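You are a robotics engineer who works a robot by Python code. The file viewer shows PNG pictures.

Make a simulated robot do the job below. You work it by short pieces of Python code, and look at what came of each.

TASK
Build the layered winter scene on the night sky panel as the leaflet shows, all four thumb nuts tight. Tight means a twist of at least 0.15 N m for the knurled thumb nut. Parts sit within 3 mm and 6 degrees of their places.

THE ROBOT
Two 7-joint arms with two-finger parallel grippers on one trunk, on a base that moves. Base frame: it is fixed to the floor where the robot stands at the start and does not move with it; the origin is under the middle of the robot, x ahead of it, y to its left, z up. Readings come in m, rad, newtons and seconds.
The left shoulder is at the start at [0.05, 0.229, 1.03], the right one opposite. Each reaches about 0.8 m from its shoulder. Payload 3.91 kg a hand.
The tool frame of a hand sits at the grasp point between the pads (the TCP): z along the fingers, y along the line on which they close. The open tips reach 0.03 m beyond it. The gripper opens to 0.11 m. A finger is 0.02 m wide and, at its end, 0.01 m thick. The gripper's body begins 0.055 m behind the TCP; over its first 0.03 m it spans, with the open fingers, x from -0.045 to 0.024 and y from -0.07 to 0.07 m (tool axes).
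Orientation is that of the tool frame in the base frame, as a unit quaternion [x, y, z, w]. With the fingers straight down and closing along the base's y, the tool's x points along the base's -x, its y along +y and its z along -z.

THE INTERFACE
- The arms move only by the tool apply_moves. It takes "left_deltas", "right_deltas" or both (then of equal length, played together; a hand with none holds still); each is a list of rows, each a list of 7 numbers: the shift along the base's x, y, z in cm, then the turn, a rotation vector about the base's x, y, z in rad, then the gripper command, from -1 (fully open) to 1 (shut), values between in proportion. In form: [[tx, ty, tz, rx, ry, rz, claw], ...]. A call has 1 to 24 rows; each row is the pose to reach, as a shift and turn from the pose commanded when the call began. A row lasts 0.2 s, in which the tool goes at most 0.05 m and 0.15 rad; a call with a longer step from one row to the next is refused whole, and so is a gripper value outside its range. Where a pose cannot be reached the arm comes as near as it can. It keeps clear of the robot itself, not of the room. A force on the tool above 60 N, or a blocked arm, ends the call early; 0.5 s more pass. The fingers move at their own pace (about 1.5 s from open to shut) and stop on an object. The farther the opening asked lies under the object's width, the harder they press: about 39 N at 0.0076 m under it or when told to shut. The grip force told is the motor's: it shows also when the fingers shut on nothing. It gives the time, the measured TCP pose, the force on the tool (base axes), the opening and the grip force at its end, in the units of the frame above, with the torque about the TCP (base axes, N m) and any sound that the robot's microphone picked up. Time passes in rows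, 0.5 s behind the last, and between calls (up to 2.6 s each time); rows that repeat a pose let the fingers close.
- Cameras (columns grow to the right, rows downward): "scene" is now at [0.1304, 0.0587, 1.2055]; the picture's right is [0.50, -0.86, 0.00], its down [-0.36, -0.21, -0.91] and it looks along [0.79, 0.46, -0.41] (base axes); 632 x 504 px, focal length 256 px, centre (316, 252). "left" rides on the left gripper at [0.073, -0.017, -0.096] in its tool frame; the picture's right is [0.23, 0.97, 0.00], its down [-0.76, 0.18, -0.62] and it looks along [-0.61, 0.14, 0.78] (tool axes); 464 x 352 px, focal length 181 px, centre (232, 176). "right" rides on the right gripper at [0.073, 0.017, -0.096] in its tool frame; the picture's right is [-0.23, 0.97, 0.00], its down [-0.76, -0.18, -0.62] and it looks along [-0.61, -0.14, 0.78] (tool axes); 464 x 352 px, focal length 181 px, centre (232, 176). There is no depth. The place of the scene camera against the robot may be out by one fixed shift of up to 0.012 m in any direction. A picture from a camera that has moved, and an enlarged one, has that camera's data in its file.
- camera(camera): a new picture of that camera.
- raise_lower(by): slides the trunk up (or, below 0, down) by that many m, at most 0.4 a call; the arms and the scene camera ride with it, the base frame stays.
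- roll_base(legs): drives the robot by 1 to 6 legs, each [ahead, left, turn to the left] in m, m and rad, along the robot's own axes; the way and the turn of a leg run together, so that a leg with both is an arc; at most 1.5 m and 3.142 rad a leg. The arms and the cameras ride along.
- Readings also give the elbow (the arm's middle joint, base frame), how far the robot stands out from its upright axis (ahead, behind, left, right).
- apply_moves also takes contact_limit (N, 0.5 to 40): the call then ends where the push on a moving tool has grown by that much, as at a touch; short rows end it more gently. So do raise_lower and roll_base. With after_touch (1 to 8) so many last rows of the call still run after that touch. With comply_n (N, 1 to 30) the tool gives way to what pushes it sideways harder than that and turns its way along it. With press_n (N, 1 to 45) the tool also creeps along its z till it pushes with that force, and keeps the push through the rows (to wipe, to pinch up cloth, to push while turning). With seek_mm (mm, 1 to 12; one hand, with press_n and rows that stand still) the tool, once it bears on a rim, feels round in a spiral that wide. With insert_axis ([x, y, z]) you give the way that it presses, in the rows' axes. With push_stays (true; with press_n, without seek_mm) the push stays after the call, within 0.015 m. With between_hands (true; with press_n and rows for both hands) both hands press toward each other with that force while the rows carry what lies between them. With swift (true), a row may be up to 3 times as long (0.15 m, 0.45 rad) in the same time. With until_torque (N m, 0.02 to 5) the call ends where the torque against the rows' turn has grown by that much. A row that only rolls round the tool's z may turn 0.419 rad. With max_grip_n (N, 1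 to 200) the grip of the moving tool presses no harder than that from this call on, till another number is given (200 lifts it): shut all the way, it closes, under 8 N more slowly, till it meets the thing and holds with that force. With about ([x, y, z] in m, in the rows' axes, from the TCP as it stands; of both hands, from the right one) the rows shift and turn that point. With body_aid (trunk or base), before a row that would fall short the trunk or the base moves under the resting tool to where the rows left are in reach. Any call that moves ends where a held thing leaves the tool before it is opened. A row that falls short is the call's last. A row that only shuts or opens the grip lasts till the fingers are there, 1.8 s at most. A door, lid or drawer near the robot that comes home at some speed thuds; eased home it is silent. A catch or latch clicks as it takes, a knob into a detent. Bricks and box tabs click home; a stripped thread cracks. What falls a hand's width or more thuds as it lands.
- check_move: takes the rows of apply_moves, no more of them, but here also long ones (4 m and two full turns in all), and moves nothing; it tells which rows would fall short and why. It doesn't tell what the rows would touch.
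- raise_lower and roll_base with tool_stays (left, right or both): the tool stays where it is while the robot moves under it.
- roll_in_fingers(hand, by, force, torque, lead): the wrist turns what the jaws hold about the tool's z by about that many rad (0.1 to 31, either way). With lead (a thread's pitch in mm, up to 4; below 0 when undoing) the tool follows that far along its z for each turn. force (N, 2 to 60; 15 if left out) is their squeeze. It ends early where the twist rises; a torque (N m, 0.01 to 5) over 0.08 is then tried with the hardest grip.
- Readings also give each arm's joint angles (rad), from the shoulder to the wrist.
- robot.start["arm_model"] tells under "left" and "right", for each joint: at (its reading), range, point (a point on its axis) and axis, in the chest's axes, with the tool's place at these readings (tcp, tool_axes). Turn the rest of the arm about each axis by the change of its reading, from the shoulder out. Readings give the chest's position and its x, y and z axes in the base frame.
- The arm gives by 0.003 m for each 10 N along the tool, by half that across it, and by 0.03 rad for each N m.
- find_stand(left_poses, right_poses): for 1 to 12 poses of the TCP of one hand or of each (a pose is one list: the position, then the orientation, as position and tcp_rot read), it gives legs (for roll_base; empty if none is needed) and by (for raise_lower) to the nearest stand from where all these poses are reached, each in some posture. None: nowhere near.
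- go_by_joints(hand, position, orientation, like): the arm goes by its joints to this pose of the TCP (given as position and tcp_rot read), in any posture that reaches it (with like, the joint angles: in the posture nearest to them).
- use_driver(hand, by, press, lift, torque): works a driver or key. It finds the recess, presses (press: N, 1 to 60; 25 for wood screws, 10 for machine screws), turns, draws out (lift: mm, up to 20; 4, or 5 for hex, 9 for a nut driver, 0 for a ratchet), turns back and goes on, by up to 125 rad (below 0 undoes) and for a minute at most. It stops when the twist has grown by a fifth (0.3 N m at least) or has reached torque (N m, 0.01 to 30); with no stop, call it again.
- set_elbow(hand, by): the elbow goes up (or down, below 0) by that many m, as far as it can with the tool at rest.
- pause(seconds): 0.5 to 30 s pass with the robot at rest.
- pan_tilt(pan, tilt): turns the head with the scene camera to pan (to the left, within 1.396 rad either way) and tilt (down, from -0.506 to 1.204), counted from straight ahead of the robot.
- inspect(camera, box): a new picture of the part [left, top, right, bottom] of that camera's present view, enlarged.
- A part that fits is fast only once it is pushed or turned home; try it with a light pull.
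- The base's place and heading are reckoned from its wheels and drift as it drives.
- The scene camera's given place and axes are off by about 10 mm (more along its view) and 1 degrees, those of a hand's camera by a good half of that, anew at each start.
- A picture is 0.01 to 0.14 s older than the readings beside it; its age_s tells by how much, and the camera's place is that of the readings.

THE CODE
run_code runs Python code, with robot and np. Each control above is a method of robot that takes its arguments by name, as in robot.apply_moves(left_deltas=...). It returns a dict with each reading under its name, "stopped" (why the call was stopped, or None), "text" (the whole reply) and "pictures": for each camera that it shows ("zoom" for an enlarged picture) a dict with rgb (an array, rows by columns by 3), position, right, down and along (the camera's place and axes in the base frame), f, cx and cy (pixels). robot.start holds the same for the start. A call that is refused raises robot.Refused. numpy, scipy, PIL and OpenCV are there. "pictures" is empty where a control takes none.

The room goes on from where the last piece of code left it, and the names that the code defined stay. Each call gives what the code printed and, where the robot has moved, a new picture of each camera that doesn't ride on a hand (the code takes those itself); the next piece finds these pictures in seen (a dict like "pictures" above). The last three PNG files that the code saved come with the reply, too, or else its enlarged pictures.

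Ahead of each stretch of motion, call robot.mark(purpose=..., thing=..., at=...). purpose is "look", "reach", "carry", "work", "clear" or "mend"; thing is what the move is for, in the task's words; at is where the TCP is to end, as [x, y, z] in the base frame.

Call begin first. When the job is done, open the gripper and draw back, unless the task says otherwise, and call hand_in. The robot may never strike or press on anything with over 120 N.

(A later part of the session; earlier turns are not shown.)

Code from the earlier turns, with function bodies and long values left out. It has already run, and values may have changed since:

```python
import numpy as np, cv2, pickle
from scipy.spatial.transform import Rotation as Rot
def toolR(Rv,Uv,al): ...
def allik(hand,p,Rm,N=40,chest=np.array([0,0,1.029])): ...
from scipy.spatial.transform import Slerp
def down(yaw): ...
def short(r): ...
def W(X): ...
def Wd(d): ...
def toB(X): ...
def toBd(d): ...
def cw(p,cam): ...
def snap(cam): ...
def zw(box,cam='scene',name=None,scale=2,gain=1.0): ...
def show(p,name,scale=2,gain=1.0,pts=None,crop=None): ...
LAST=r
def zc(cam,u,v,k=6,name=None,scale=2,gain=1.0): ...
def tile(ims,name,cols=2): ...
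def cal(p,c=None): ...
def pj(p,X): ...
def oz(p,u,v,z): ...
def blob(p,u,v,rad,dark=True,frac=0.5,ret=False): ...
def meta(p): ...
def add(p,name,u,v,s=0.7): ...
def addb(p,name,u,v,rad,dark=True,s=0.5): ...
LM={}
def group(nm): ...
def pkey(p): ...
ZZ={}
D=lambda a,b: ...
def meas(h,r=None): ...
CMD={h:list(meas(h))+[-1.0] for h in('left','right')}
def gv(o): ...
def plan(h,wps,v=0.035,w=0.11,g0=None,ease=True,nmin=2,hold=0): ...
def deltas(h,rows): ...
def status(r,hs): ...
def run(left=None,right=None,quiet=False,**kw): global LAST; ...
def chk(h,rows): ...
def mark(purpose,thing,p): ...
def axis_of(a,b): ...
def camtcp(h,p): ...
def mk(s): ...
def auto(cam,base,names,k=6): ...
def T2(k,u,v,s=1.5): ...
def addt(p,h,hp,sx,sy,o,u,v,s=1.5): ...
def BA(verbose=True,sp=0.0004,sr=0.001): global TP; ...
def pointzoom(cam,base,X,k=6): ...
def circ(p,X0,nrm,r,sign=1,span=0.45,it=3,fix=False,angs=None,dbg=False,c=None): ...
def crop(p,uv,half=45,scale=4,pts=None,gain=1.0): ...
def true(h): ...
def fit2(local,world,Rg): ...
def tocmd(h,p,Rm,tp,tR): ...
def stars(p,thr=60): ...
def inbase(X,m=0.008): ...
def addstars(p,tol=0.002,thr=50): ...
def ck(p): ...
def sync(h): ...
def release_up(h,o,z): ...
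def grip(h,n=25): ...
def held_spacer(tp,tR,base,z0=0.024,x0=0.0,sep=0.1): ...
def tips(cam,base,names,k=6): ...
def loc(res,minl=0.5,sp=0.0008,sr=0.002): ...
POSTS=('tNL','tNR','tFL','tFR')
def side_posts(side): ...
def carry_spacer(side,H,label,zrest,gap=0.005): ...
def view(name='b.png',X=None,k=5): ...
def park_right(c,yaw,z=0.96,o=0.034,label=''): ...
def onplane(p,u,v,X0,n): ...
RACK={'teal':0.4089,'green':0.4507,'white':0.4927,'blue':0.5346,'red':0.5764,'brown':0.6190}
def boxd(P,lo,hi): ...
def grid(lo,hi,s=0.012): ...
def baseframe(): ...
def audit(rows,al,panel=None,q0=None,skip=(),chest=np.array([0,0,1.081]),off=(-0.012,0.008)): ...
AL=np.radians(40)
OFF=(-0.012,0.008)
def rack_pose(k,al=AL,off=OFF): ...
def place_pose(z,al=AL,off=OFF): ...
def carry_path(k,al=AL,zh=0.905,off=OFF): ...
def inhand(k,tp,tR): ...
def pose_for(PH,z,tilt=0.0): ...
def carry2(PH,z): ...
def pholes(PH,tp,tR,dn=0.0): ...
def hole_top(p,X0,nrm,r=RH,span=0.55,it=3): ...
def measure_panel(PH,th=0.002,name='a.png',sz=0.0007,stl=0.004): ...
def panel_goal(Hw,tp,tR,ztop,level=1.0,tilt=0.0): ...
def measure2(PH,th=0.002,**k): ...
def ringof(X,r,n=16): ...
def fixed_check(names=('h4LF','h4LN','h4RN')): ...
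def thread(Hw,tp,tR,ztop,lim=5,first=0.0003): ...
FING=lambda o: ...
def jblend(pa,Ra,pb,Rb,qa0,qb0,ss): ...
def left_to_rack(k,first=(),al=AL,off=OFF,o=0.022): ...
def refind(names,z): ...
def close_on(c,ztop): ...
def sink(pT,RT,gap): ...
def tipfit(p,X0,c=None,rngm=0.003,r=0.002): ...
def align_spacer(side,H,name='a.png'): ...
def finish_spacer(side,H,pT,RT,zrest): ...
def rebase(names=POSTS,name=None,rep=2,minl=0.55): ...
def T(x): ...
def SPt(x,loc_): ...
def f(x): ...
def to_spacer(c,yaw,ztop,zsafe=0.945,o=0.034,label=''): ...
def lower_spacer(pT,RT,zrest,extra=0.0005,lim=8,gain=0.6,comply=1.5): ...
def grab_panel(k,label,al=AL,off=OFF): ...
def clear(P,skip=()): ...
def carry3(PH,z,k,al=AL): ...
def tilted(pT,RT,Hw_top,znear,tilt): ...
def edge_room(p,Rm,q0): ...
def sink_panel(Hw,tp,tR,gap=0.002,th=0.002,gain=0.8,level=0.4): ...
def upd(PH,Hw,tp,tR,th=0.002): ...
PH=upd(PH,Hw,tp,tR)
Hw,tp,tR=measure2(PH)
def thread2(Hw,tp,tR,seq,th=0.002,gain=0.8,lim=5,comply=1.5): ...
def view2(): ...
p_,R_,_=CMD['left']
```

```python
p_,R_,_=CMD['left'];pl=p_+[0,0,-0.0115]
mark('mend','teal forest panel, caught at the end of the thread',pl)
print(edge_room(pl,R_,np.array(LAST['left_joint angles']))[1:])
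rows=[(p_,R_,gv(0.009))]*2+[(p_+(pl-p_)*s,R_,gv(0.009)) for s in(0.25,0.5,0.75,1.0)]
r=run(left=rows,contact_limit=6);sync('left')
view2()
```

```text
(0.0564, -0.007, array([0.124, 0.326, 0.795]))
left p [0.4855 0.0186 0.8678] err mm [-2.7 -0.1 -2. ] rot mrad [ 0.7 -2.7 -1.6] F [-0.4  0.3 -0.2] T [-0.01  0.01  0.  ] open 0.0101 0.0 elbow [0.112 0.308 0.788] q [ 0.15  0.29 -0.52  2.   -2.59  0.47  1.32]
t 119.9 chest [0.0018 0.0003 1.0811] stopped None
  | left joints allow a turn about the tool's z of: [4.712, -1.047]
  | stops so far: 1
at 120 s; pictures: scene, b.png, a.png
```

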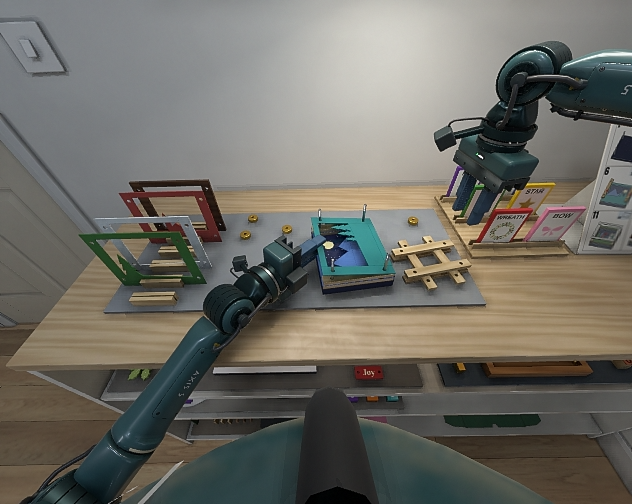

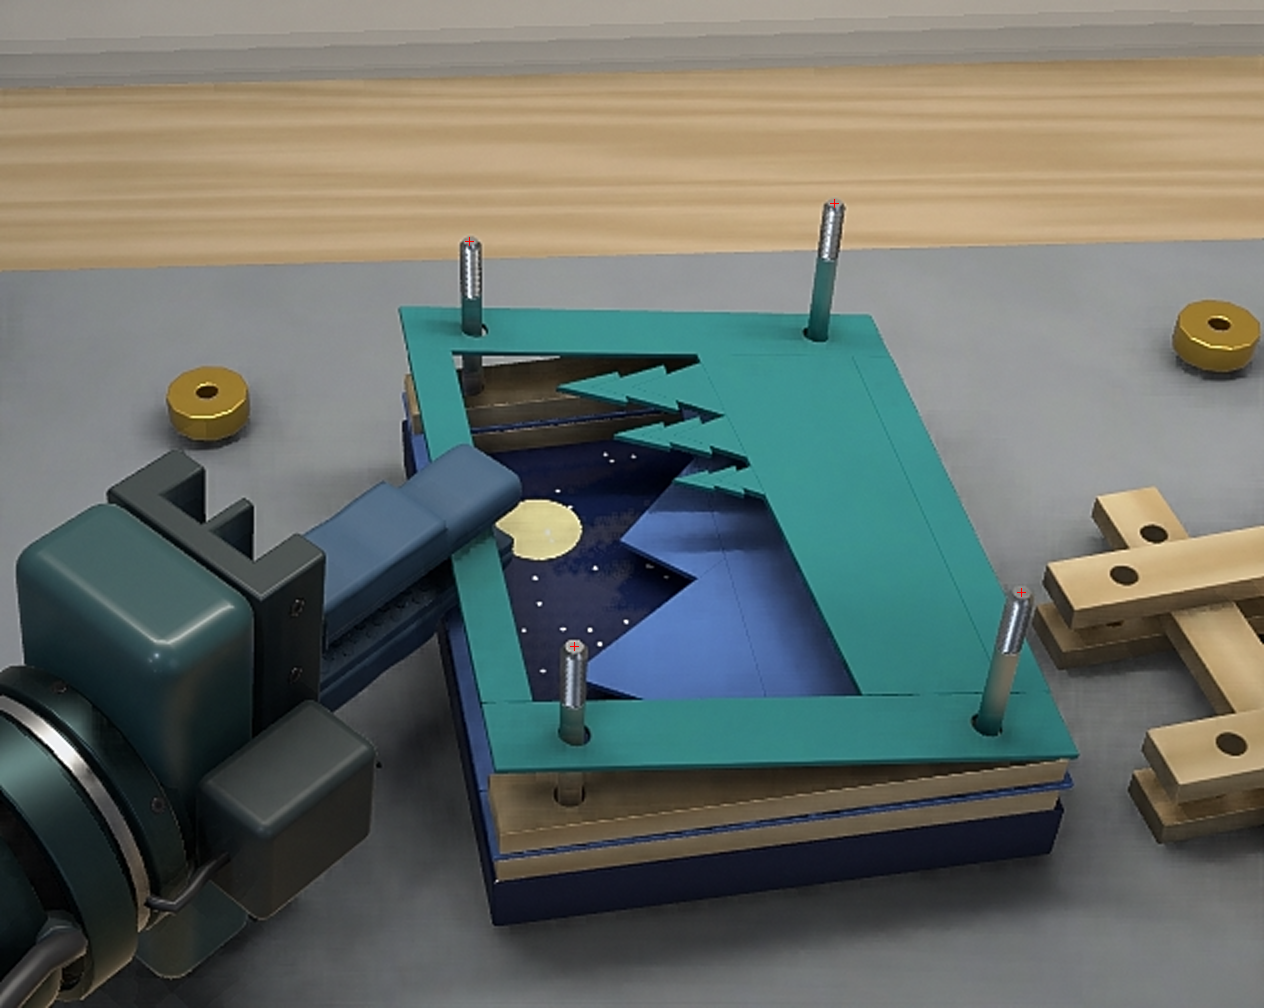

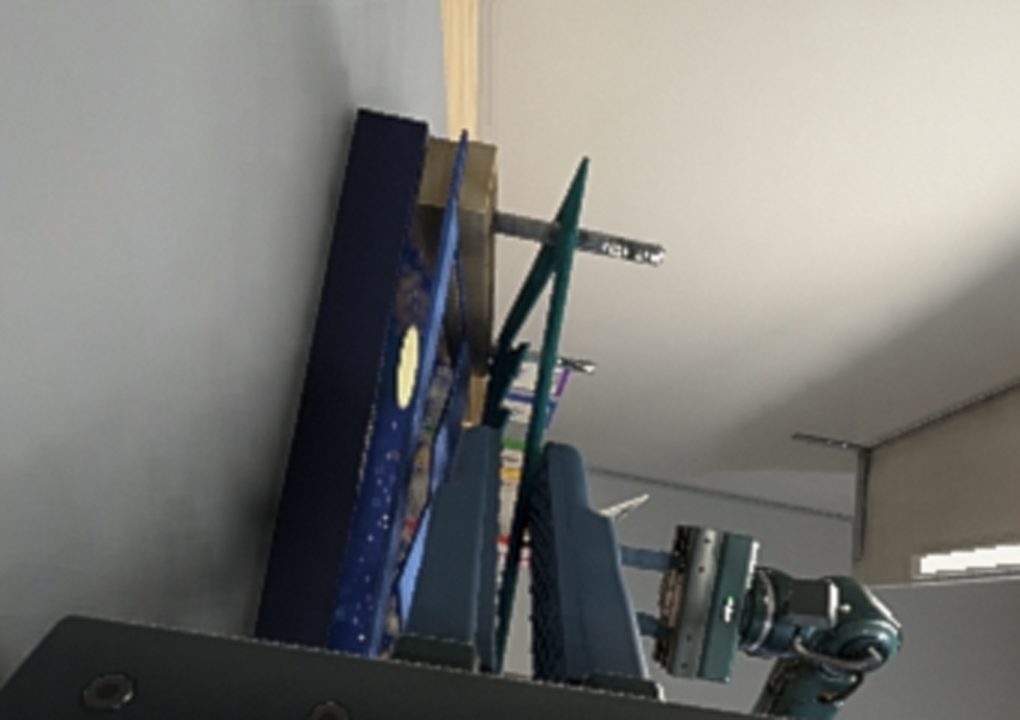

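```python
p_,R_,_=CMD['left']
r=run(left=[(p_,R_,gv(0.003))]*2+[(p_,R_,gv(0.028))]*2);sync('left')
view2()
```

```text
left p [0.4856 0.0187 0.8677] err mm [-1.6 -0.8 -0.1] rot mrad [ 1.6 -1.2 -1.1] F [ 0.1 -0.3 -0.3] T [-0.03 -0.01 -0.01] open 0.0278 0.1 elbow [0.112 0.308 0.788] q [ 0.15  0.29 -0.52  2.   -2.59  0.47  1.32]
t 121.5 chest [0.0018 0.0003 1.0811] stopped None
  | left joints allow a turn about the tool's z of: [4.712, -1.047]
  | stops so far: 1
at 122 s; pictures: scene, b.png, a.png
```

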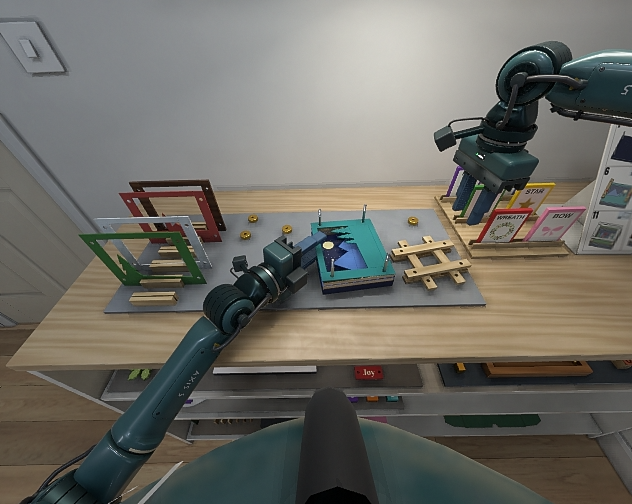

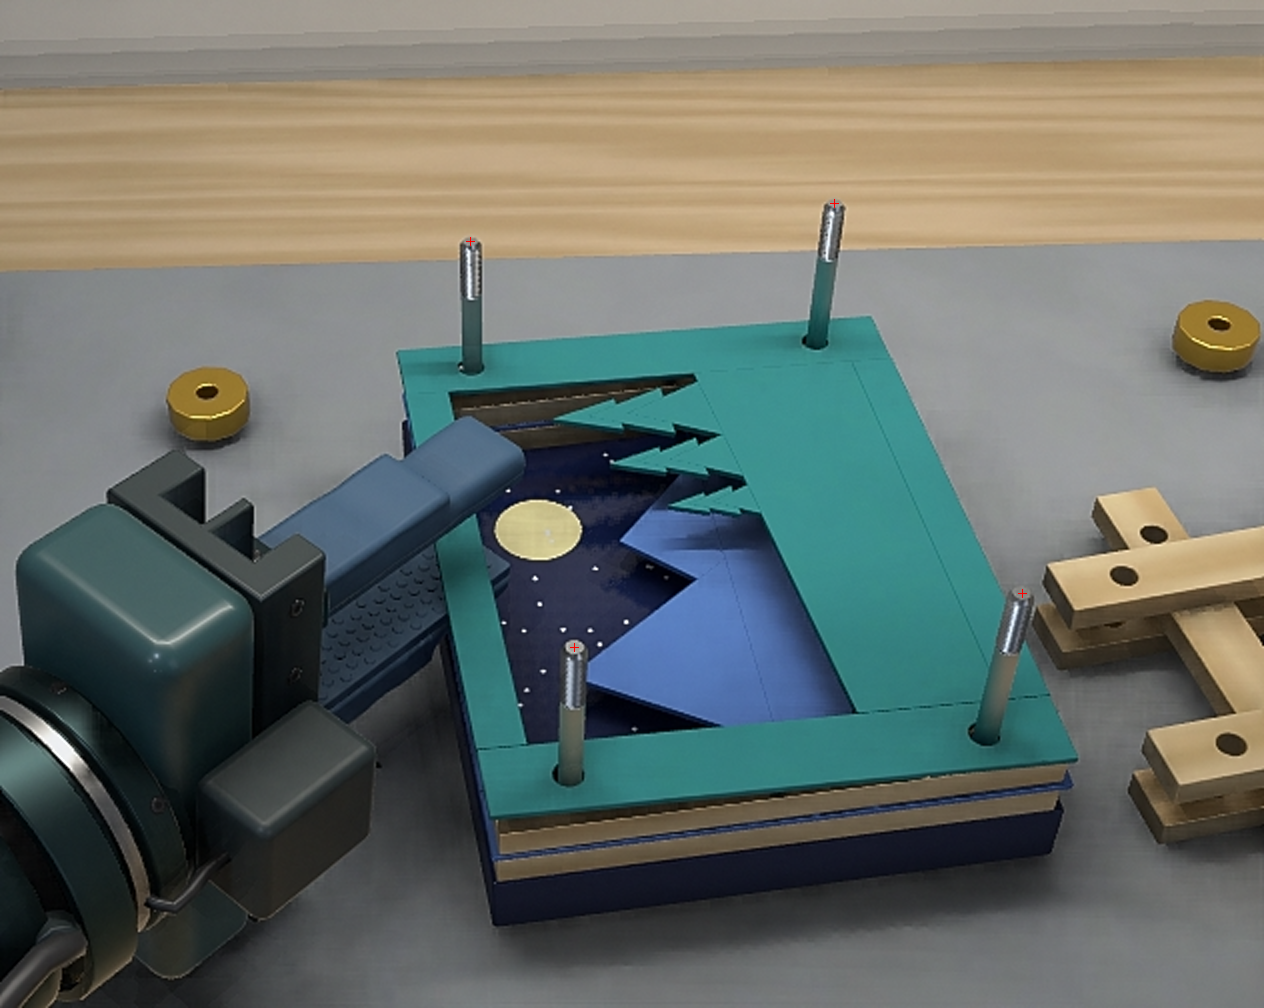

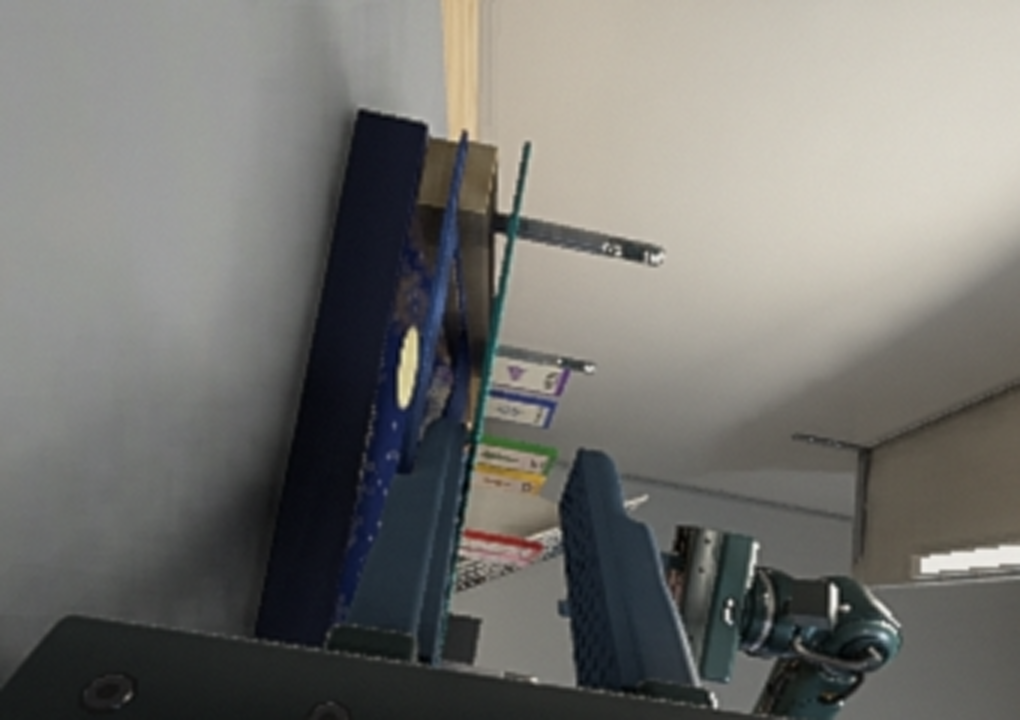

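```python
p_,R_,g_=CMD['left'];first=[(p_-0.036*R_[:,2]+[0,0,0.001],R_,g_)]
rows,pe=left_to_rack('red',first);print(np.array([x[0] for x in rows]).round(3).tolist())
q=np.array(LAST['left_joint angles']);out=[]
for p,Rm,g in rows:
    q,a,b,el=edge_room(p,Rm,q);out.append((a,el.tolist()))
print(out)
```

```text
close: {('body', 'table'): (0.0, 0), ('body', 'mat'): (0.0, 0), ('forearm', 'table'): (0.0105, 0), ('forearm', 'green'): (-0.0135, 13), ('forearm', 'white'): (0.0038, 14), ('wrist', 'white'): (0.0171, 15), ('body', 'white'): (0.0061, 16), ('body', 'red'): (0.0, 16), ('wrist', 'red'): (-0.005, 16), ('body', 'brown'): (0.0, 17)} q [ 1.37  0.69 -0.7   0.79 -1.5   1.92 -1.4 ] elbow [0.295 0.417 1.046]
rows 24 finger clearance 0.0 every row is in reach [ 0.25  0.33 -0.38  2.31 -2.59  0.86  1.52] [ 1.65  0.77 -1.32  0.75 -1.05  1.78 -1.43]
[[0.476, 0.029, 0.869], [0.46, 0.044, 0.879], [0.458, 0.048, 0.922], [0.457, 0.051, 0.965], [0.465, 0.043, 0.956], [0.473, 0.035, 0.947], [0.481, 0.027, 0.938], [0.489, 0.028, 0.924], [0.496, 0.028, 0.91], [0.504, 0.028, 0.895], [0.512, 0.036, 0.884], [0.52, 0.045, 0.874], [0.528, 0.055, 0.864], [0.537, 0.074, 0.86], [0.546, 0.093, 0.857], [0.555, 0.12, 0.862], [0.565, 0.15, 0.869], [0.573, 0.186, 0.889], [0.58, 0.222, 0.912], [0.582, 0.255, 0.941], [0.583, 0.288, 0.969], [0.579, 0.32, 0.996], [0.576, 0.341, 1.013], [0.576, 0.341, 0.998]]
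[(0.0596, [0.102, 0.321, 0.789]), (0.073, [0.088, 0.335, 0.791]), (0.0986, [0.104, 0.329, 0.792]), (0.1124, [0.128, 0.325, 0.796]), (0.1053, [0.15, 0.34, 0.809]), (0.0991, [0.172, 0.349, 0.822]), (0.0939, [0.192, 0.354, 0.835]), (0.0926, [0.206, 0.364, 0.848]), (0.0923, [0.219, 0.368, 0.86]), (0.0927, [0.231, 0.369, 0.871]), (0.0966, [0.241, 0.373, 0.883]), (0.1013, [0.251, 0.374, 0.894]), (0.1072, [0.261, 0.374, 0.904]), (0.1165, [0.268, 0.376, 0.916]), (0.1264, [0.277, 0.376, 0.928]), (0.1395, [0.284, 0.379, 0.942]), (0.1544, [0.291, 0.381, 0.957]), (0.1719, [0.296, 0.386, 0.975]), (0.1909, [0.301, 0.391, 0.994]), (0.2079, [0.301, 0.398, 1.011]), (0.2264, [0.303, 0.402, 1.029]), (0.24, [0.298, 0.412, 1.043]), (0.2516, [0.297, 0.415, 1.055]), (0.2432, [0.295, 0.417, 1.046])]
at 122 s; pictures: scene
```

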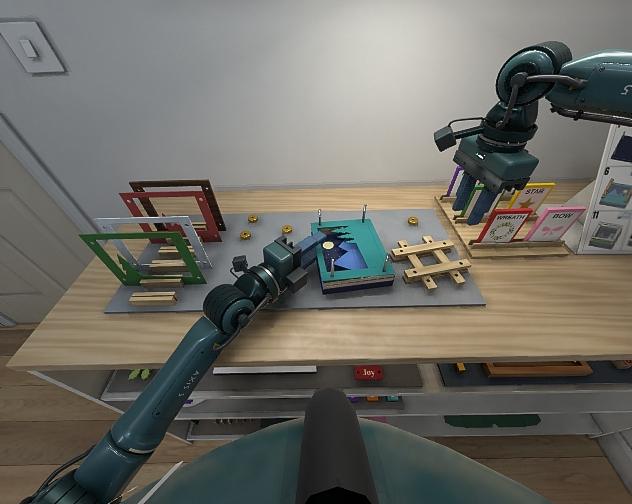

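```python
BODY=np.vstack([grid([-0.025,-0.056,-0.115],[0.024,0.056,-0.055]),grid([-0.058,-0.025,-0.115],[-0.025,0.025,-0.058])])
left_to_rack_j=left_to_rack
def left_to_rack_c(k,first=(),al=AL,off=OFF,o=0.022):
    pg,Rg=rack_pose(k,al,off);p_,R_,g_=CMD['left']
    if first: p_=first[-1][0];g_=first[-1][2]
    sl=Slerp([0,1],Rot.from_matrix([Rg,R_]));S_=lambda s:sl(s).as_matrix();pe=pg+[0,0.008,0.042];x0=p_[0]
    w=list(first)+[(np.array([x0,p_[1],0.95]),R_,g_),(np.array([0.85*x0+0.15*pg[0],0.055,1.025]),S_(0.78),gv(o)),(np.array([0.55*x0+0.45*pg[0],0.12,1.06]),S_(0.35),gv(o)),(np.array([0.15*x0+0.85*pg[0],0.25,1.045]),S_(0.03),gv(o)),(pe+[0,-0.012,0.015],Rg,gv(o)),(pe,Rg,gv(o))]
    for v,ww in((0.04,0.13),(0.044,0.14),(0.048,0.147)):
        rows=plan('left',w,v=v,w=ww)
        if len(rows)<=24: break
    audit(rows,al)
    m=min(min(d.min() for d in clear(p+FING(0.055*(1-g))@Rm.T).values()) for p,Rm,g in rows[3:]);print('rows',len(rows),'finger clearance',round(m,4),chk('left',rows))
    return rows,pe
rows,pe=left_to_rack_c('red',first);print(np.array([x[0] for x in rows]).round(3).tolist())
q=np.array(LAST['left_joint angles']);out=[]
for p,Rm,g in rows:
    q,a,b,el=edge_room(p,Rm,q);out.append((a,el.tolist(),q[4:].round(2).tolist()))
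print(out[::2])
```

```text
close: {('body', 'table'): (0.0127, 0), ('body', 'mat'): (0.006, 0), ('forearm', 'table'): (0.0101, 0)} q [ 1.35  0.68 -0.65  0.79 -1.54  1.93 -1.4 ] elbow [0.296 0.415 1.043]
rows 24 finger clearance 0.0216 every row is in reach
[[0.478, 0.028, 0.869], [0.46, 0.043, 0.874], [0.46, 0.043, 0.913], [0.461, 0.044, 0.951], [0.465, 0.047, 0.971], [0.47, 0.05, 0.991], [0.475, 0.053, 1.012], [0.479, 0.058, 1.027], [0.484, 0.067, 1.032], [0.489, 0.076, 1.036], [0.494, 0.085, 1.041], [0.499, 0.094, 1.046], [0.504, 0.103, 1.051], [0.508, 0.112, 1.056], [0.514, 0.123, 1.06], [0.522, 0.147, 1.057], [0.531, 0.171, 1.054], [0.539, 0.195, 1.051], [0.548, 0.219, 1.049], [0.557, 0.244, 1.046], [0.565, 0.276, 1.035], [0.572, 0.311, 1.021], [0.576, 0.333, 1.009], [0.576, 0.341, 0.998]]
[(0.059, [0.104, 0.32, 0.789], [-2.57, 0.46, 1.33]), (0.0926, [0.102, 0.327, 0.791], [-2.59, 0.61, 1.39]), (0.1063, [0.152, 0.347, 0.812], [-2.45, 0.75, 1.38]), (0.1085, [0.199, 0.386, 0.858], [-2.13, 0.77, 1.15]), (0.1145, [0.221, 0.404, 0.89], [-1.78, 0.85, 0.77]), (0.1214, [0.239, 0.407, 0.91], [-1.55, 1.02, 0.42]), (0.1353, [0.259, 0.405, 0.933], [-1.42, 1.22, 0.14]), (0.1578, [0.279, 0.401, 0.96], [-1.36, 1.42, -0.11]), (0.1821, [0.287, 0.405, 0.985], [-1.34, 1.62, -0.43]), (0.2097, [0.296, 0.406, 1.013], [-1.39, 1.8, -0.77]), (0.2313, [0.299, 0.409, 1.034], [-1.47, 1.9, -1.1]), (0.2428, [0.298, 0.413, 1.046], [-1.53, 1.94, -1.36])]
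at 122 s; pictures: scene
```

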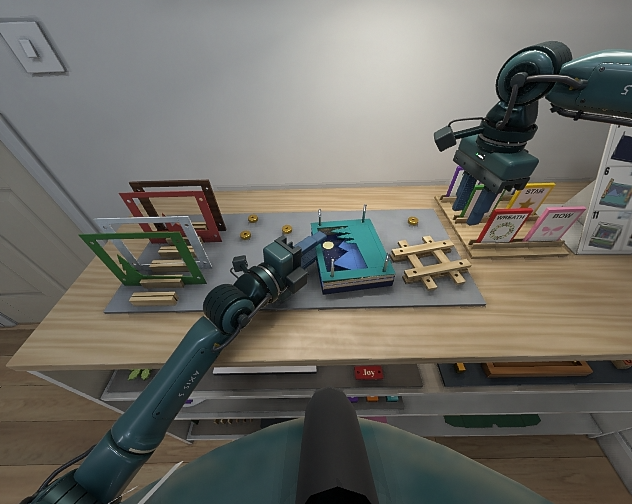

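```python
def draw_out(label,d=0.036,dz=0.001):
    p_,R_,g_=CMD['left'];pe=p_-d*R_[:,2];pe[2]=max(pe[2],p_[2]+dz);mark('clear',label,pe)
    return run(left=plan('left',[(pe,R_,g_)],v=0.014,ease=False),quiet=True)
draw_out('teal forest panel')
rows,pe=left_to_rack_c('red');mark('reach','red village panel',pe)
r=run(left=rows);sync('left');view();
```

```text
close: {} q [ 1.35  0.68 -0.64  0.79 -1.54  1.94 -1.39] elbow [0.296 0.414 1.043]
rows 23 finger clearance 0.0216 every row is in reach
left p [0.5766 0.3401 0.9974] err mm [ 0.3 -0.9 -1.1] rot mrad [ 5.2 -0.4  3.7] F [-0.8  0.4  0.5] T [ 0.01 -0.01  0.  ] open 0.0221 0.0 elbow [0.291 0.422 1.052] q [ 1.37  0.72 -0.76  0.81 -1.44  1.88 -1.39]
t 127.7 chest [0.001  0.0005 1.0815] stopped None
  | left joints allow a turn about the tool's z of: [1.571, -4.363]
  | stops so far: 1
at 128 s; pictures: scene, b.png
```

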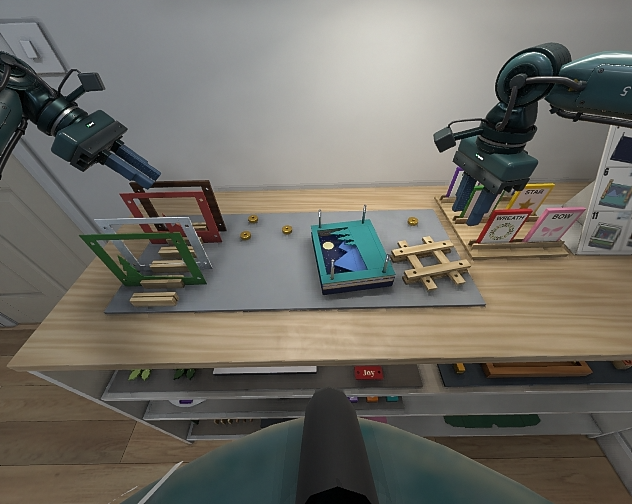

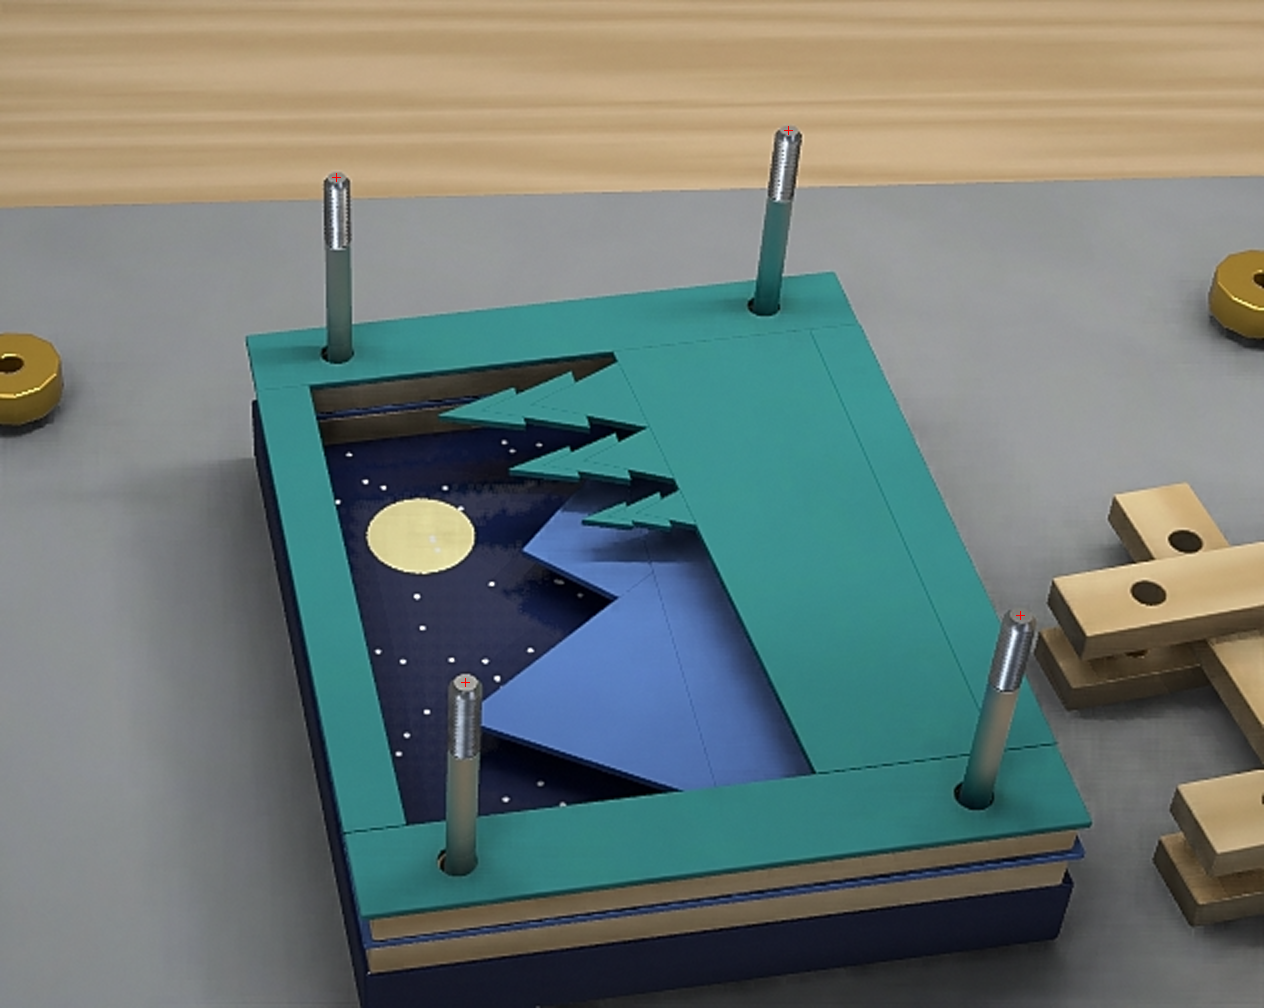

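```python
ZZ['zh3']=ZZ['zh4']-0.008;ZZ['zh2']=ZZ['zh4']-0.016;ZZ['zh1']=ZZ['zh4']-0.024
for a in('FL','FR','NL','NR'): LM['h3'+a]=LM['h5'+a]-[0,0,0.016];LM['h1'+a]=LM['h5'+a]-[0,0,0.032]
for a in('LF','LN','RF','RN'): LM['h2'+a]=LM['h4'+a]-[0,0,0.016]
def spacer_cycle(names,ztop,side,zrest,label,parked):
    refind(names,ztop);c,yaw=axis_of(*names)
    if parked:
        sync('right');pg=np.array([c[0],c[1],ztop+0.0233]);mark('reach',label,pg)
        rows=plan('right',[(pg+[0,0,0.04],down(yaw),gv(0.034)),(pg,down(yaw),gv(0.034))],v=0.035,w=0.13)
    else: rows=to_spacer(c,yaw,ztop,label=label)
    r=run(right=rows,quiet=True);assert not r['stopped']
    H=close_on(c,ztop);rebase()
    rows=carry_spacer(side,H,label,zrest,gap=0.007);assert 'every' in chk('right',rows)
    r=run(right=rows,quiet=True);assert not r['stopped']
    pT,RT=align_spacer(side,H)
    off=np.linalg.norm((CMD['right'][0]-pT)[:2]);gap=CMD['right'][0][2]-pT[2]-0.008
    if off>0.0012:
        p_=CMD['right'][0];pm=pT.copy();pm[:2]=p_[:2]+0.85*(pT-p_)[:2]
        sink(pm,RT,min(0.002,gap-0.001));pT,RT=align_spacer(side,H)
    assert np.linalg.norm((CMD['right'][0]-pT)[:2])<0.0025
    r=lower_spacer(pT,RT,zrest,gain=0.7);view()
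    return r,H,pT,RT
ZR=ZZ['zbase']+0.020
r,H,pT,RT=spacer_cycle(['h3FL','h3FR'],ZZ['zh3'],'far',ZR,'spacer (step 6, first)',True)
```

```text
h3FL [-0.1 -0.2  0. ] 0.94 3.7
h3FR [-0.1 -0.1  0. ] 0.96 3.66
spacer in tool [ 1.4 -0.8 24.7]
opening 0.0171 22.1
holes in tool [[51.4, -0.1, 23.7], [-48.6, 0.1, 23.7]] [1.0, 0.97] [np.float64(3.66), np.float64(3.64)]
base moved [0.05 0.02] -0.3 mrad; res {'tNL': [0.02, 0.04], 'tNR': [0.04, -0.0], 'tFL': [-0.06, -0.03]}
tFL read [ 0.6  3.5 15.1] scene [ 0.   2.9 15. ] both [-0.1  2.9 15. ] 0.94
tFR read [ 0.6  3.5 14.6] scene [ 0.2  3.  14.8] both [ 0.3  3.  14.7] 0.89
hand tips ['tNL'] res [ 0.5 -0.1 -0.4  0.   0.3  0.5]
correction mm [ -0.1  -2.9 -14.9] mrad [-2.9 -1.3 -3.6]
tFL read [ 1.2  0.5 10.5] scene [ 1.6 -0.9 11.3] both [ 1.5 -0.9 11.4] 0.92
tFR read [ 0.4  0.4 10.1] scene [ 1.  -1.  11.1] both [ 1.  -1.  11.1] 0.96
hand tips ['tNL', 'tNR'] res [ 0.3 -0.1 -0.2  0.1  0.   0.4  0.2 -0.2]
correction mm [ -1.2   1.  -11.2] mrad [-3.1 -0.9  5. ]
right p [ 0.5842 -0.0487  0.8806] err mm [-0.9  0.9  0.8] rot mrad [-1.5  0.3  5.9] F [ 1.1 -0.   1.6] T [-0.12 -0.02  0.  ] open 0.0171 22.2 elbow [ 0.36  -0.249  1.103] q [ 1.66  0.12 -1.81  0.94 -1.36  1.44 -0.92]
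t 136.8 chest [0.0009 0.0005 1.0813] stopped None
  | right joints allow a turn about the tool's z of: [4.014, -2.094]
  | stops so far: 1
left to go mm -0.3 xy drift [-0.3 -0.1] rot [-2.1 -1.1  4.4]
at 137 s; pictures: scene, a.png, b.png
```

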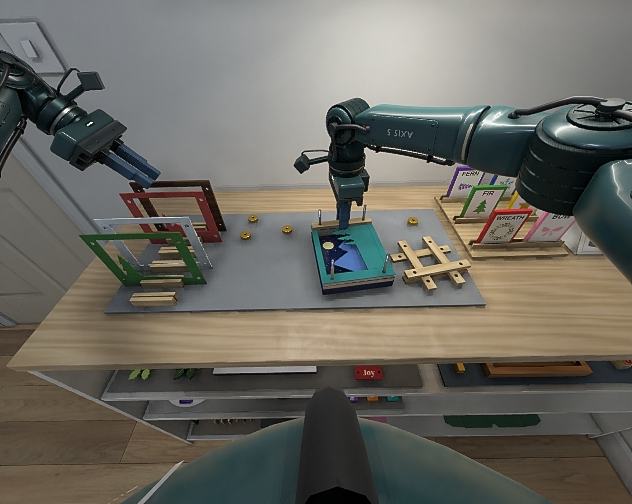

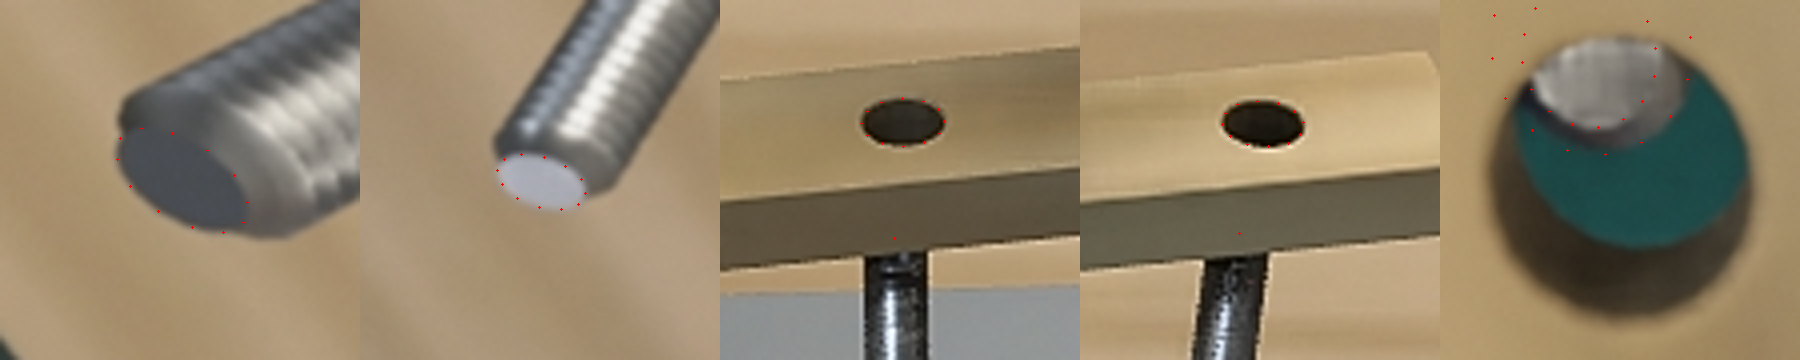

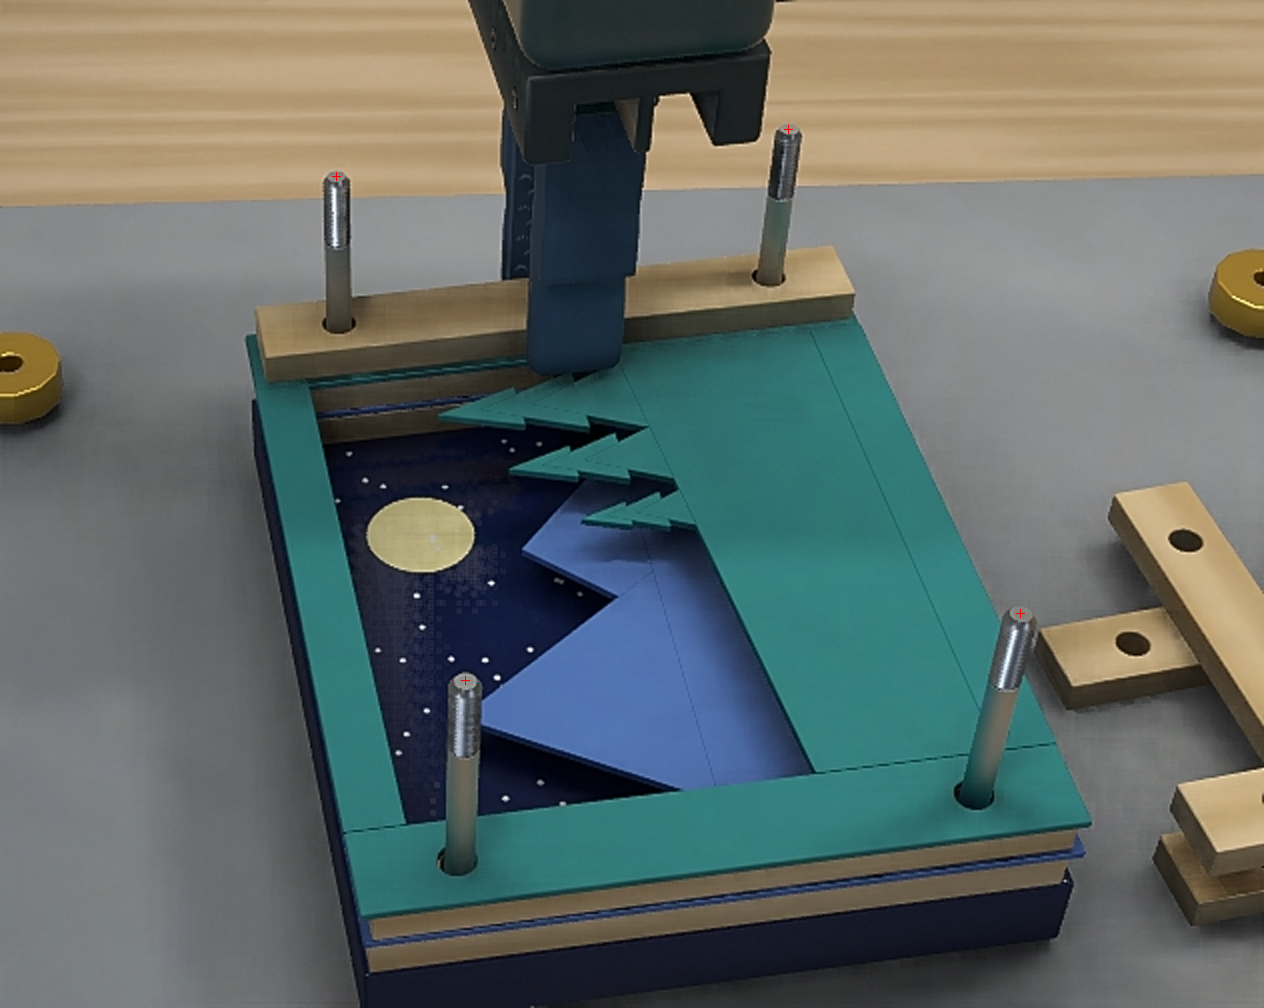

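```python
r,H,pT,RT=spacer_cycle(['h3NL','h3NR'],ZZ['zh3'],'near',ZR,'spacer (step 6, second)',False)
```

```text
h3NL [-0.2 -0.2  0. ] 1.0 3.69
h3NR [-0.1 -0.2  0. ] 0.97 3.69
13 every row is in reach
spacer in tool [-2.6 -0.7 20.6]
opening 0.0173 22.7
holes in tool [[47.9, 0.2, 24.3], [-52.1, -0.2, 24.3]] [1.0, 0.88] [np.float64(3.66), np.float64(3.65)]
base moved [-0.02  0.  ] -0.1 mrad; res {'tNL': [0.04, 0.05], 'tNR': [0.01, -0.04], 'tFL': [-0.05, -0.01]}
tNL read [-1.2 -2.5 13.1] scene [-0.8 -2.3 14.1] both [-0.9 -2.3 14.1] 1.0
tNR read [-1.1 -2.4 12.6] scene [-0.5 -2.2 13.8] both [-0.5 -2.2 13.8] 0.99
hand tips ['tFR'] res [ 0.1 -0.1 -0.1  0.1  0.  -0.2]
correction mm [  0.6   2.3 -14. ] mrad [-2.6 -5.7 -3.5]
tNL read [-1.1  0.6 10.1] scene [-0.9 -0.4 10.2] both [-1.  -0.4 10.3] 1.0
tNR read [-0.9  0.6 10.5] scene [-0.6 -0.4 10.7] both [-0.6 -0.3 10.7] 0.99
hand tips ['tFR'] res [ 0.   0.  -0.1  0.  -0.  -0.4]
correction mm [  0.7   0.3 -10.5] mrad [ 4.8 -4.4 -3.8]
right p [ 0.4343 -0.0675  0.8802] err mm [-1.  -1.2 -0.2] rot mrad [ 1.2  0.3 -5.2] F [-0.1  0.   0.1] T [-0.    0.02 -0.01] open 0.0173 22.9 elbow [ 0.335 -0.343  1.128] q [ 1.75  0.44 -1.82  1.77 -1.44  1.37 -0.41]
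t 147.9 chest [ 0.0008 -0.0004  1.0819] stopped None
  | right joints allow a turn about the tool's z of: [3.491, -2.443]
  | stops so far: 1
left to go mm -0.9 xy drift [ 1.  -0.3] rot [ 2.6 -1.7 -6.9]
at 148 s; pictures: scene, a.png, b.png
```

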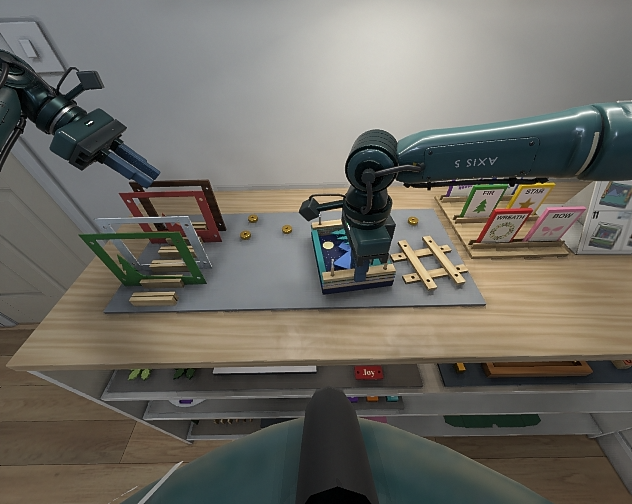

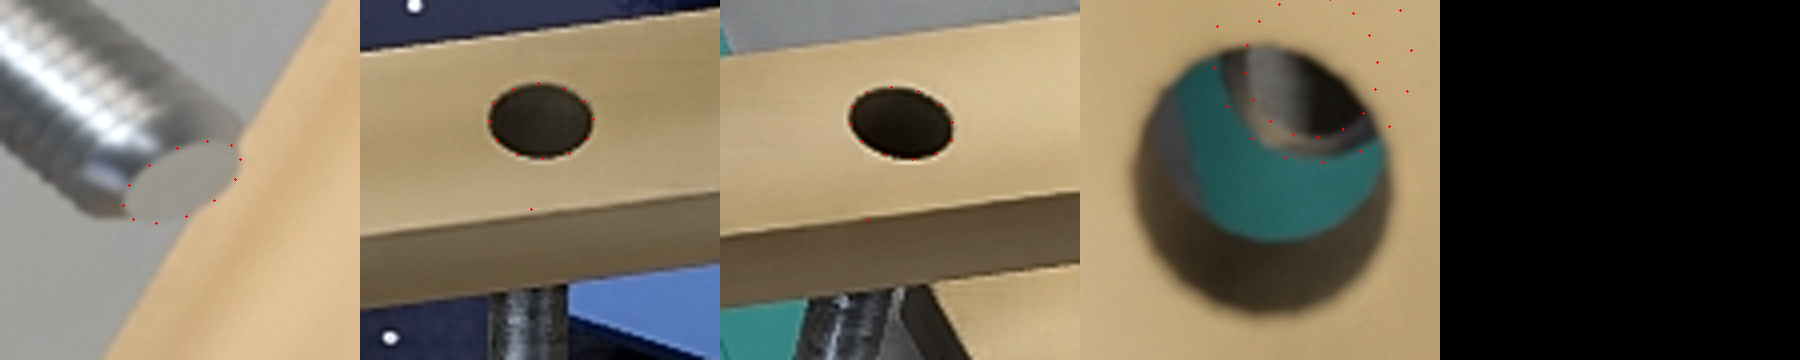

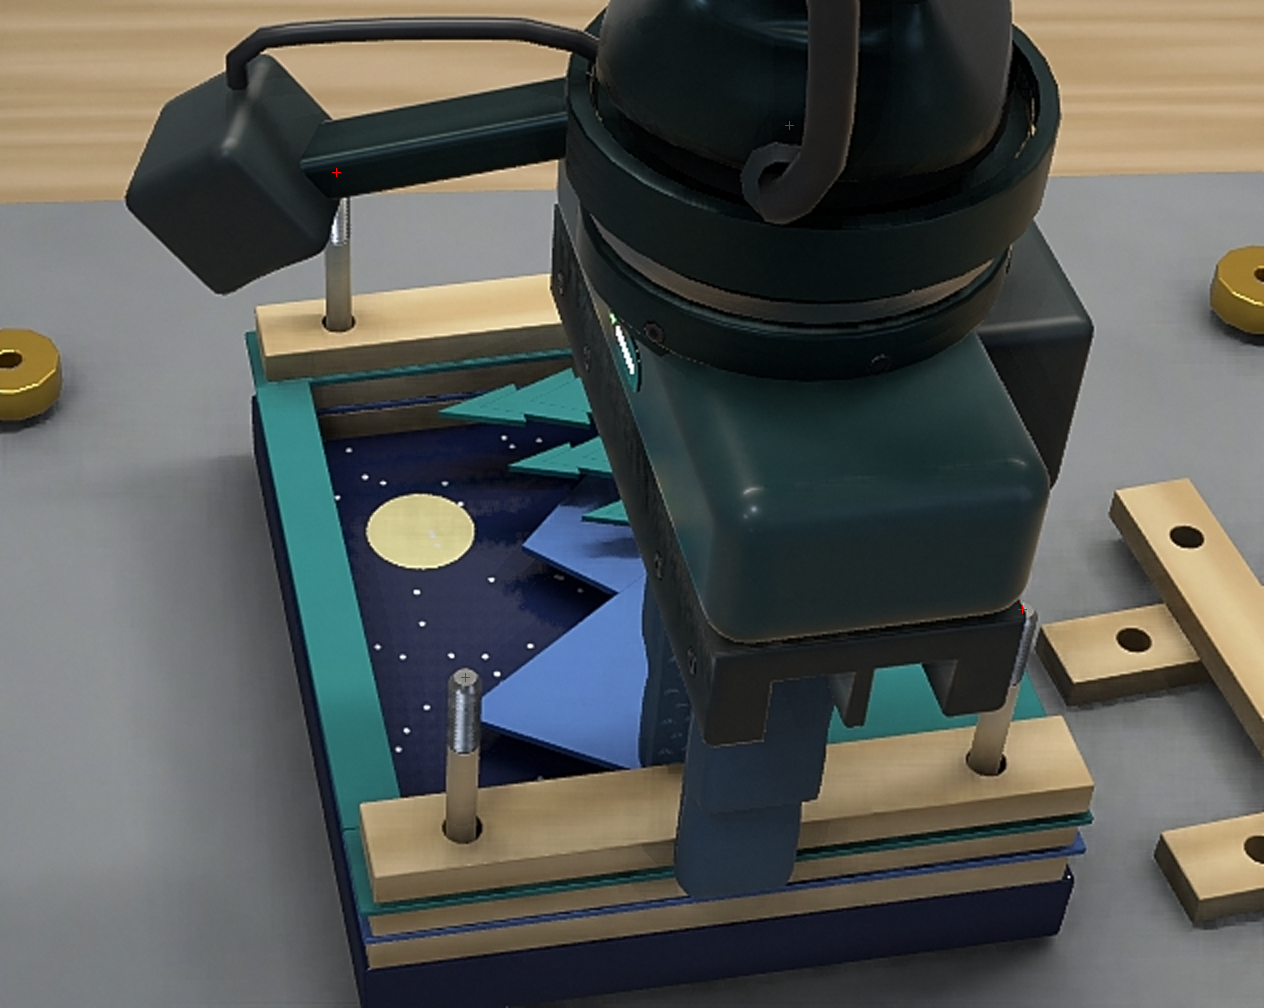

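```python
rows=park_right(np.array([0.492,-0.235]),np.radians(11.7),z=0.955,label='spacer (step 6, second)');print(len(rows),chk('right',rows))
r=run(right=rows,quiet=True);sync('right');rebase()
PH=grab_panel('red','red village panel')
rows=carry3(PH,ZZ['ztip']+0.001+0.009,'red')
S=snap('scene');Ls=pointzoom('scene',S,[RACK['red'],0.321,0.93]);show(Ls,'b.png',2,1.5);
```

```text
20 every row is in reach
base moved [-0.01  0.01] -0.0 mrad; res {'tNL': [0.01, 0.04], 'tNR': [0.04, 0.0], 'tFL': [-0.09, 0.08], 'tFR': [0.04, -0.13]}
left p [0.5741 0.3312 0.9578] err mm [-2.2 -1.8  1.3] rot mrad [-3.4 -7.2 -6.8] F [-0.5  0.2 -0.2] T [ 0.02 -0.04  0.02] open 0.0009 38.7 elbow [0.284 0.427 1.024] q [ 1.27  0.73 -0.75  0.88 -1.43  1.81 -1.4 ]
t 155.2 chest [ 0.0007 -0.0003  1.0823] stopped None
  | left joints allow a turn about the tool's z of: [1.571, -4.363]
  | stops so far: 1
off [ 0.3 -2.8 -0.2] [-4.2 -8.4 -6.9]
24 every row is in reach
close: {('panel', 'table'): (0.0193, 0), ('panel', 'mat'): (0.0126, 0), ('panel', 'slots'): (0.0, 0), ('forearm', 'table'): (0.0173, 23), ('panel', 'tNL'): (0.01, 23), ('panel', 'tNR'): (0.01, 23), ('panel', 'tFL'): (0.01, 23), ('panel', 'tFR'): (0.01, 23)} q [ 0.16  0.23 -0.46  2.03 -2.52  0.51  1.3 ] elbow [0.117 0.29  0.784]
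min y of the panel -0.1178163597231175
at 155 s; pictures: scene, b.png
```

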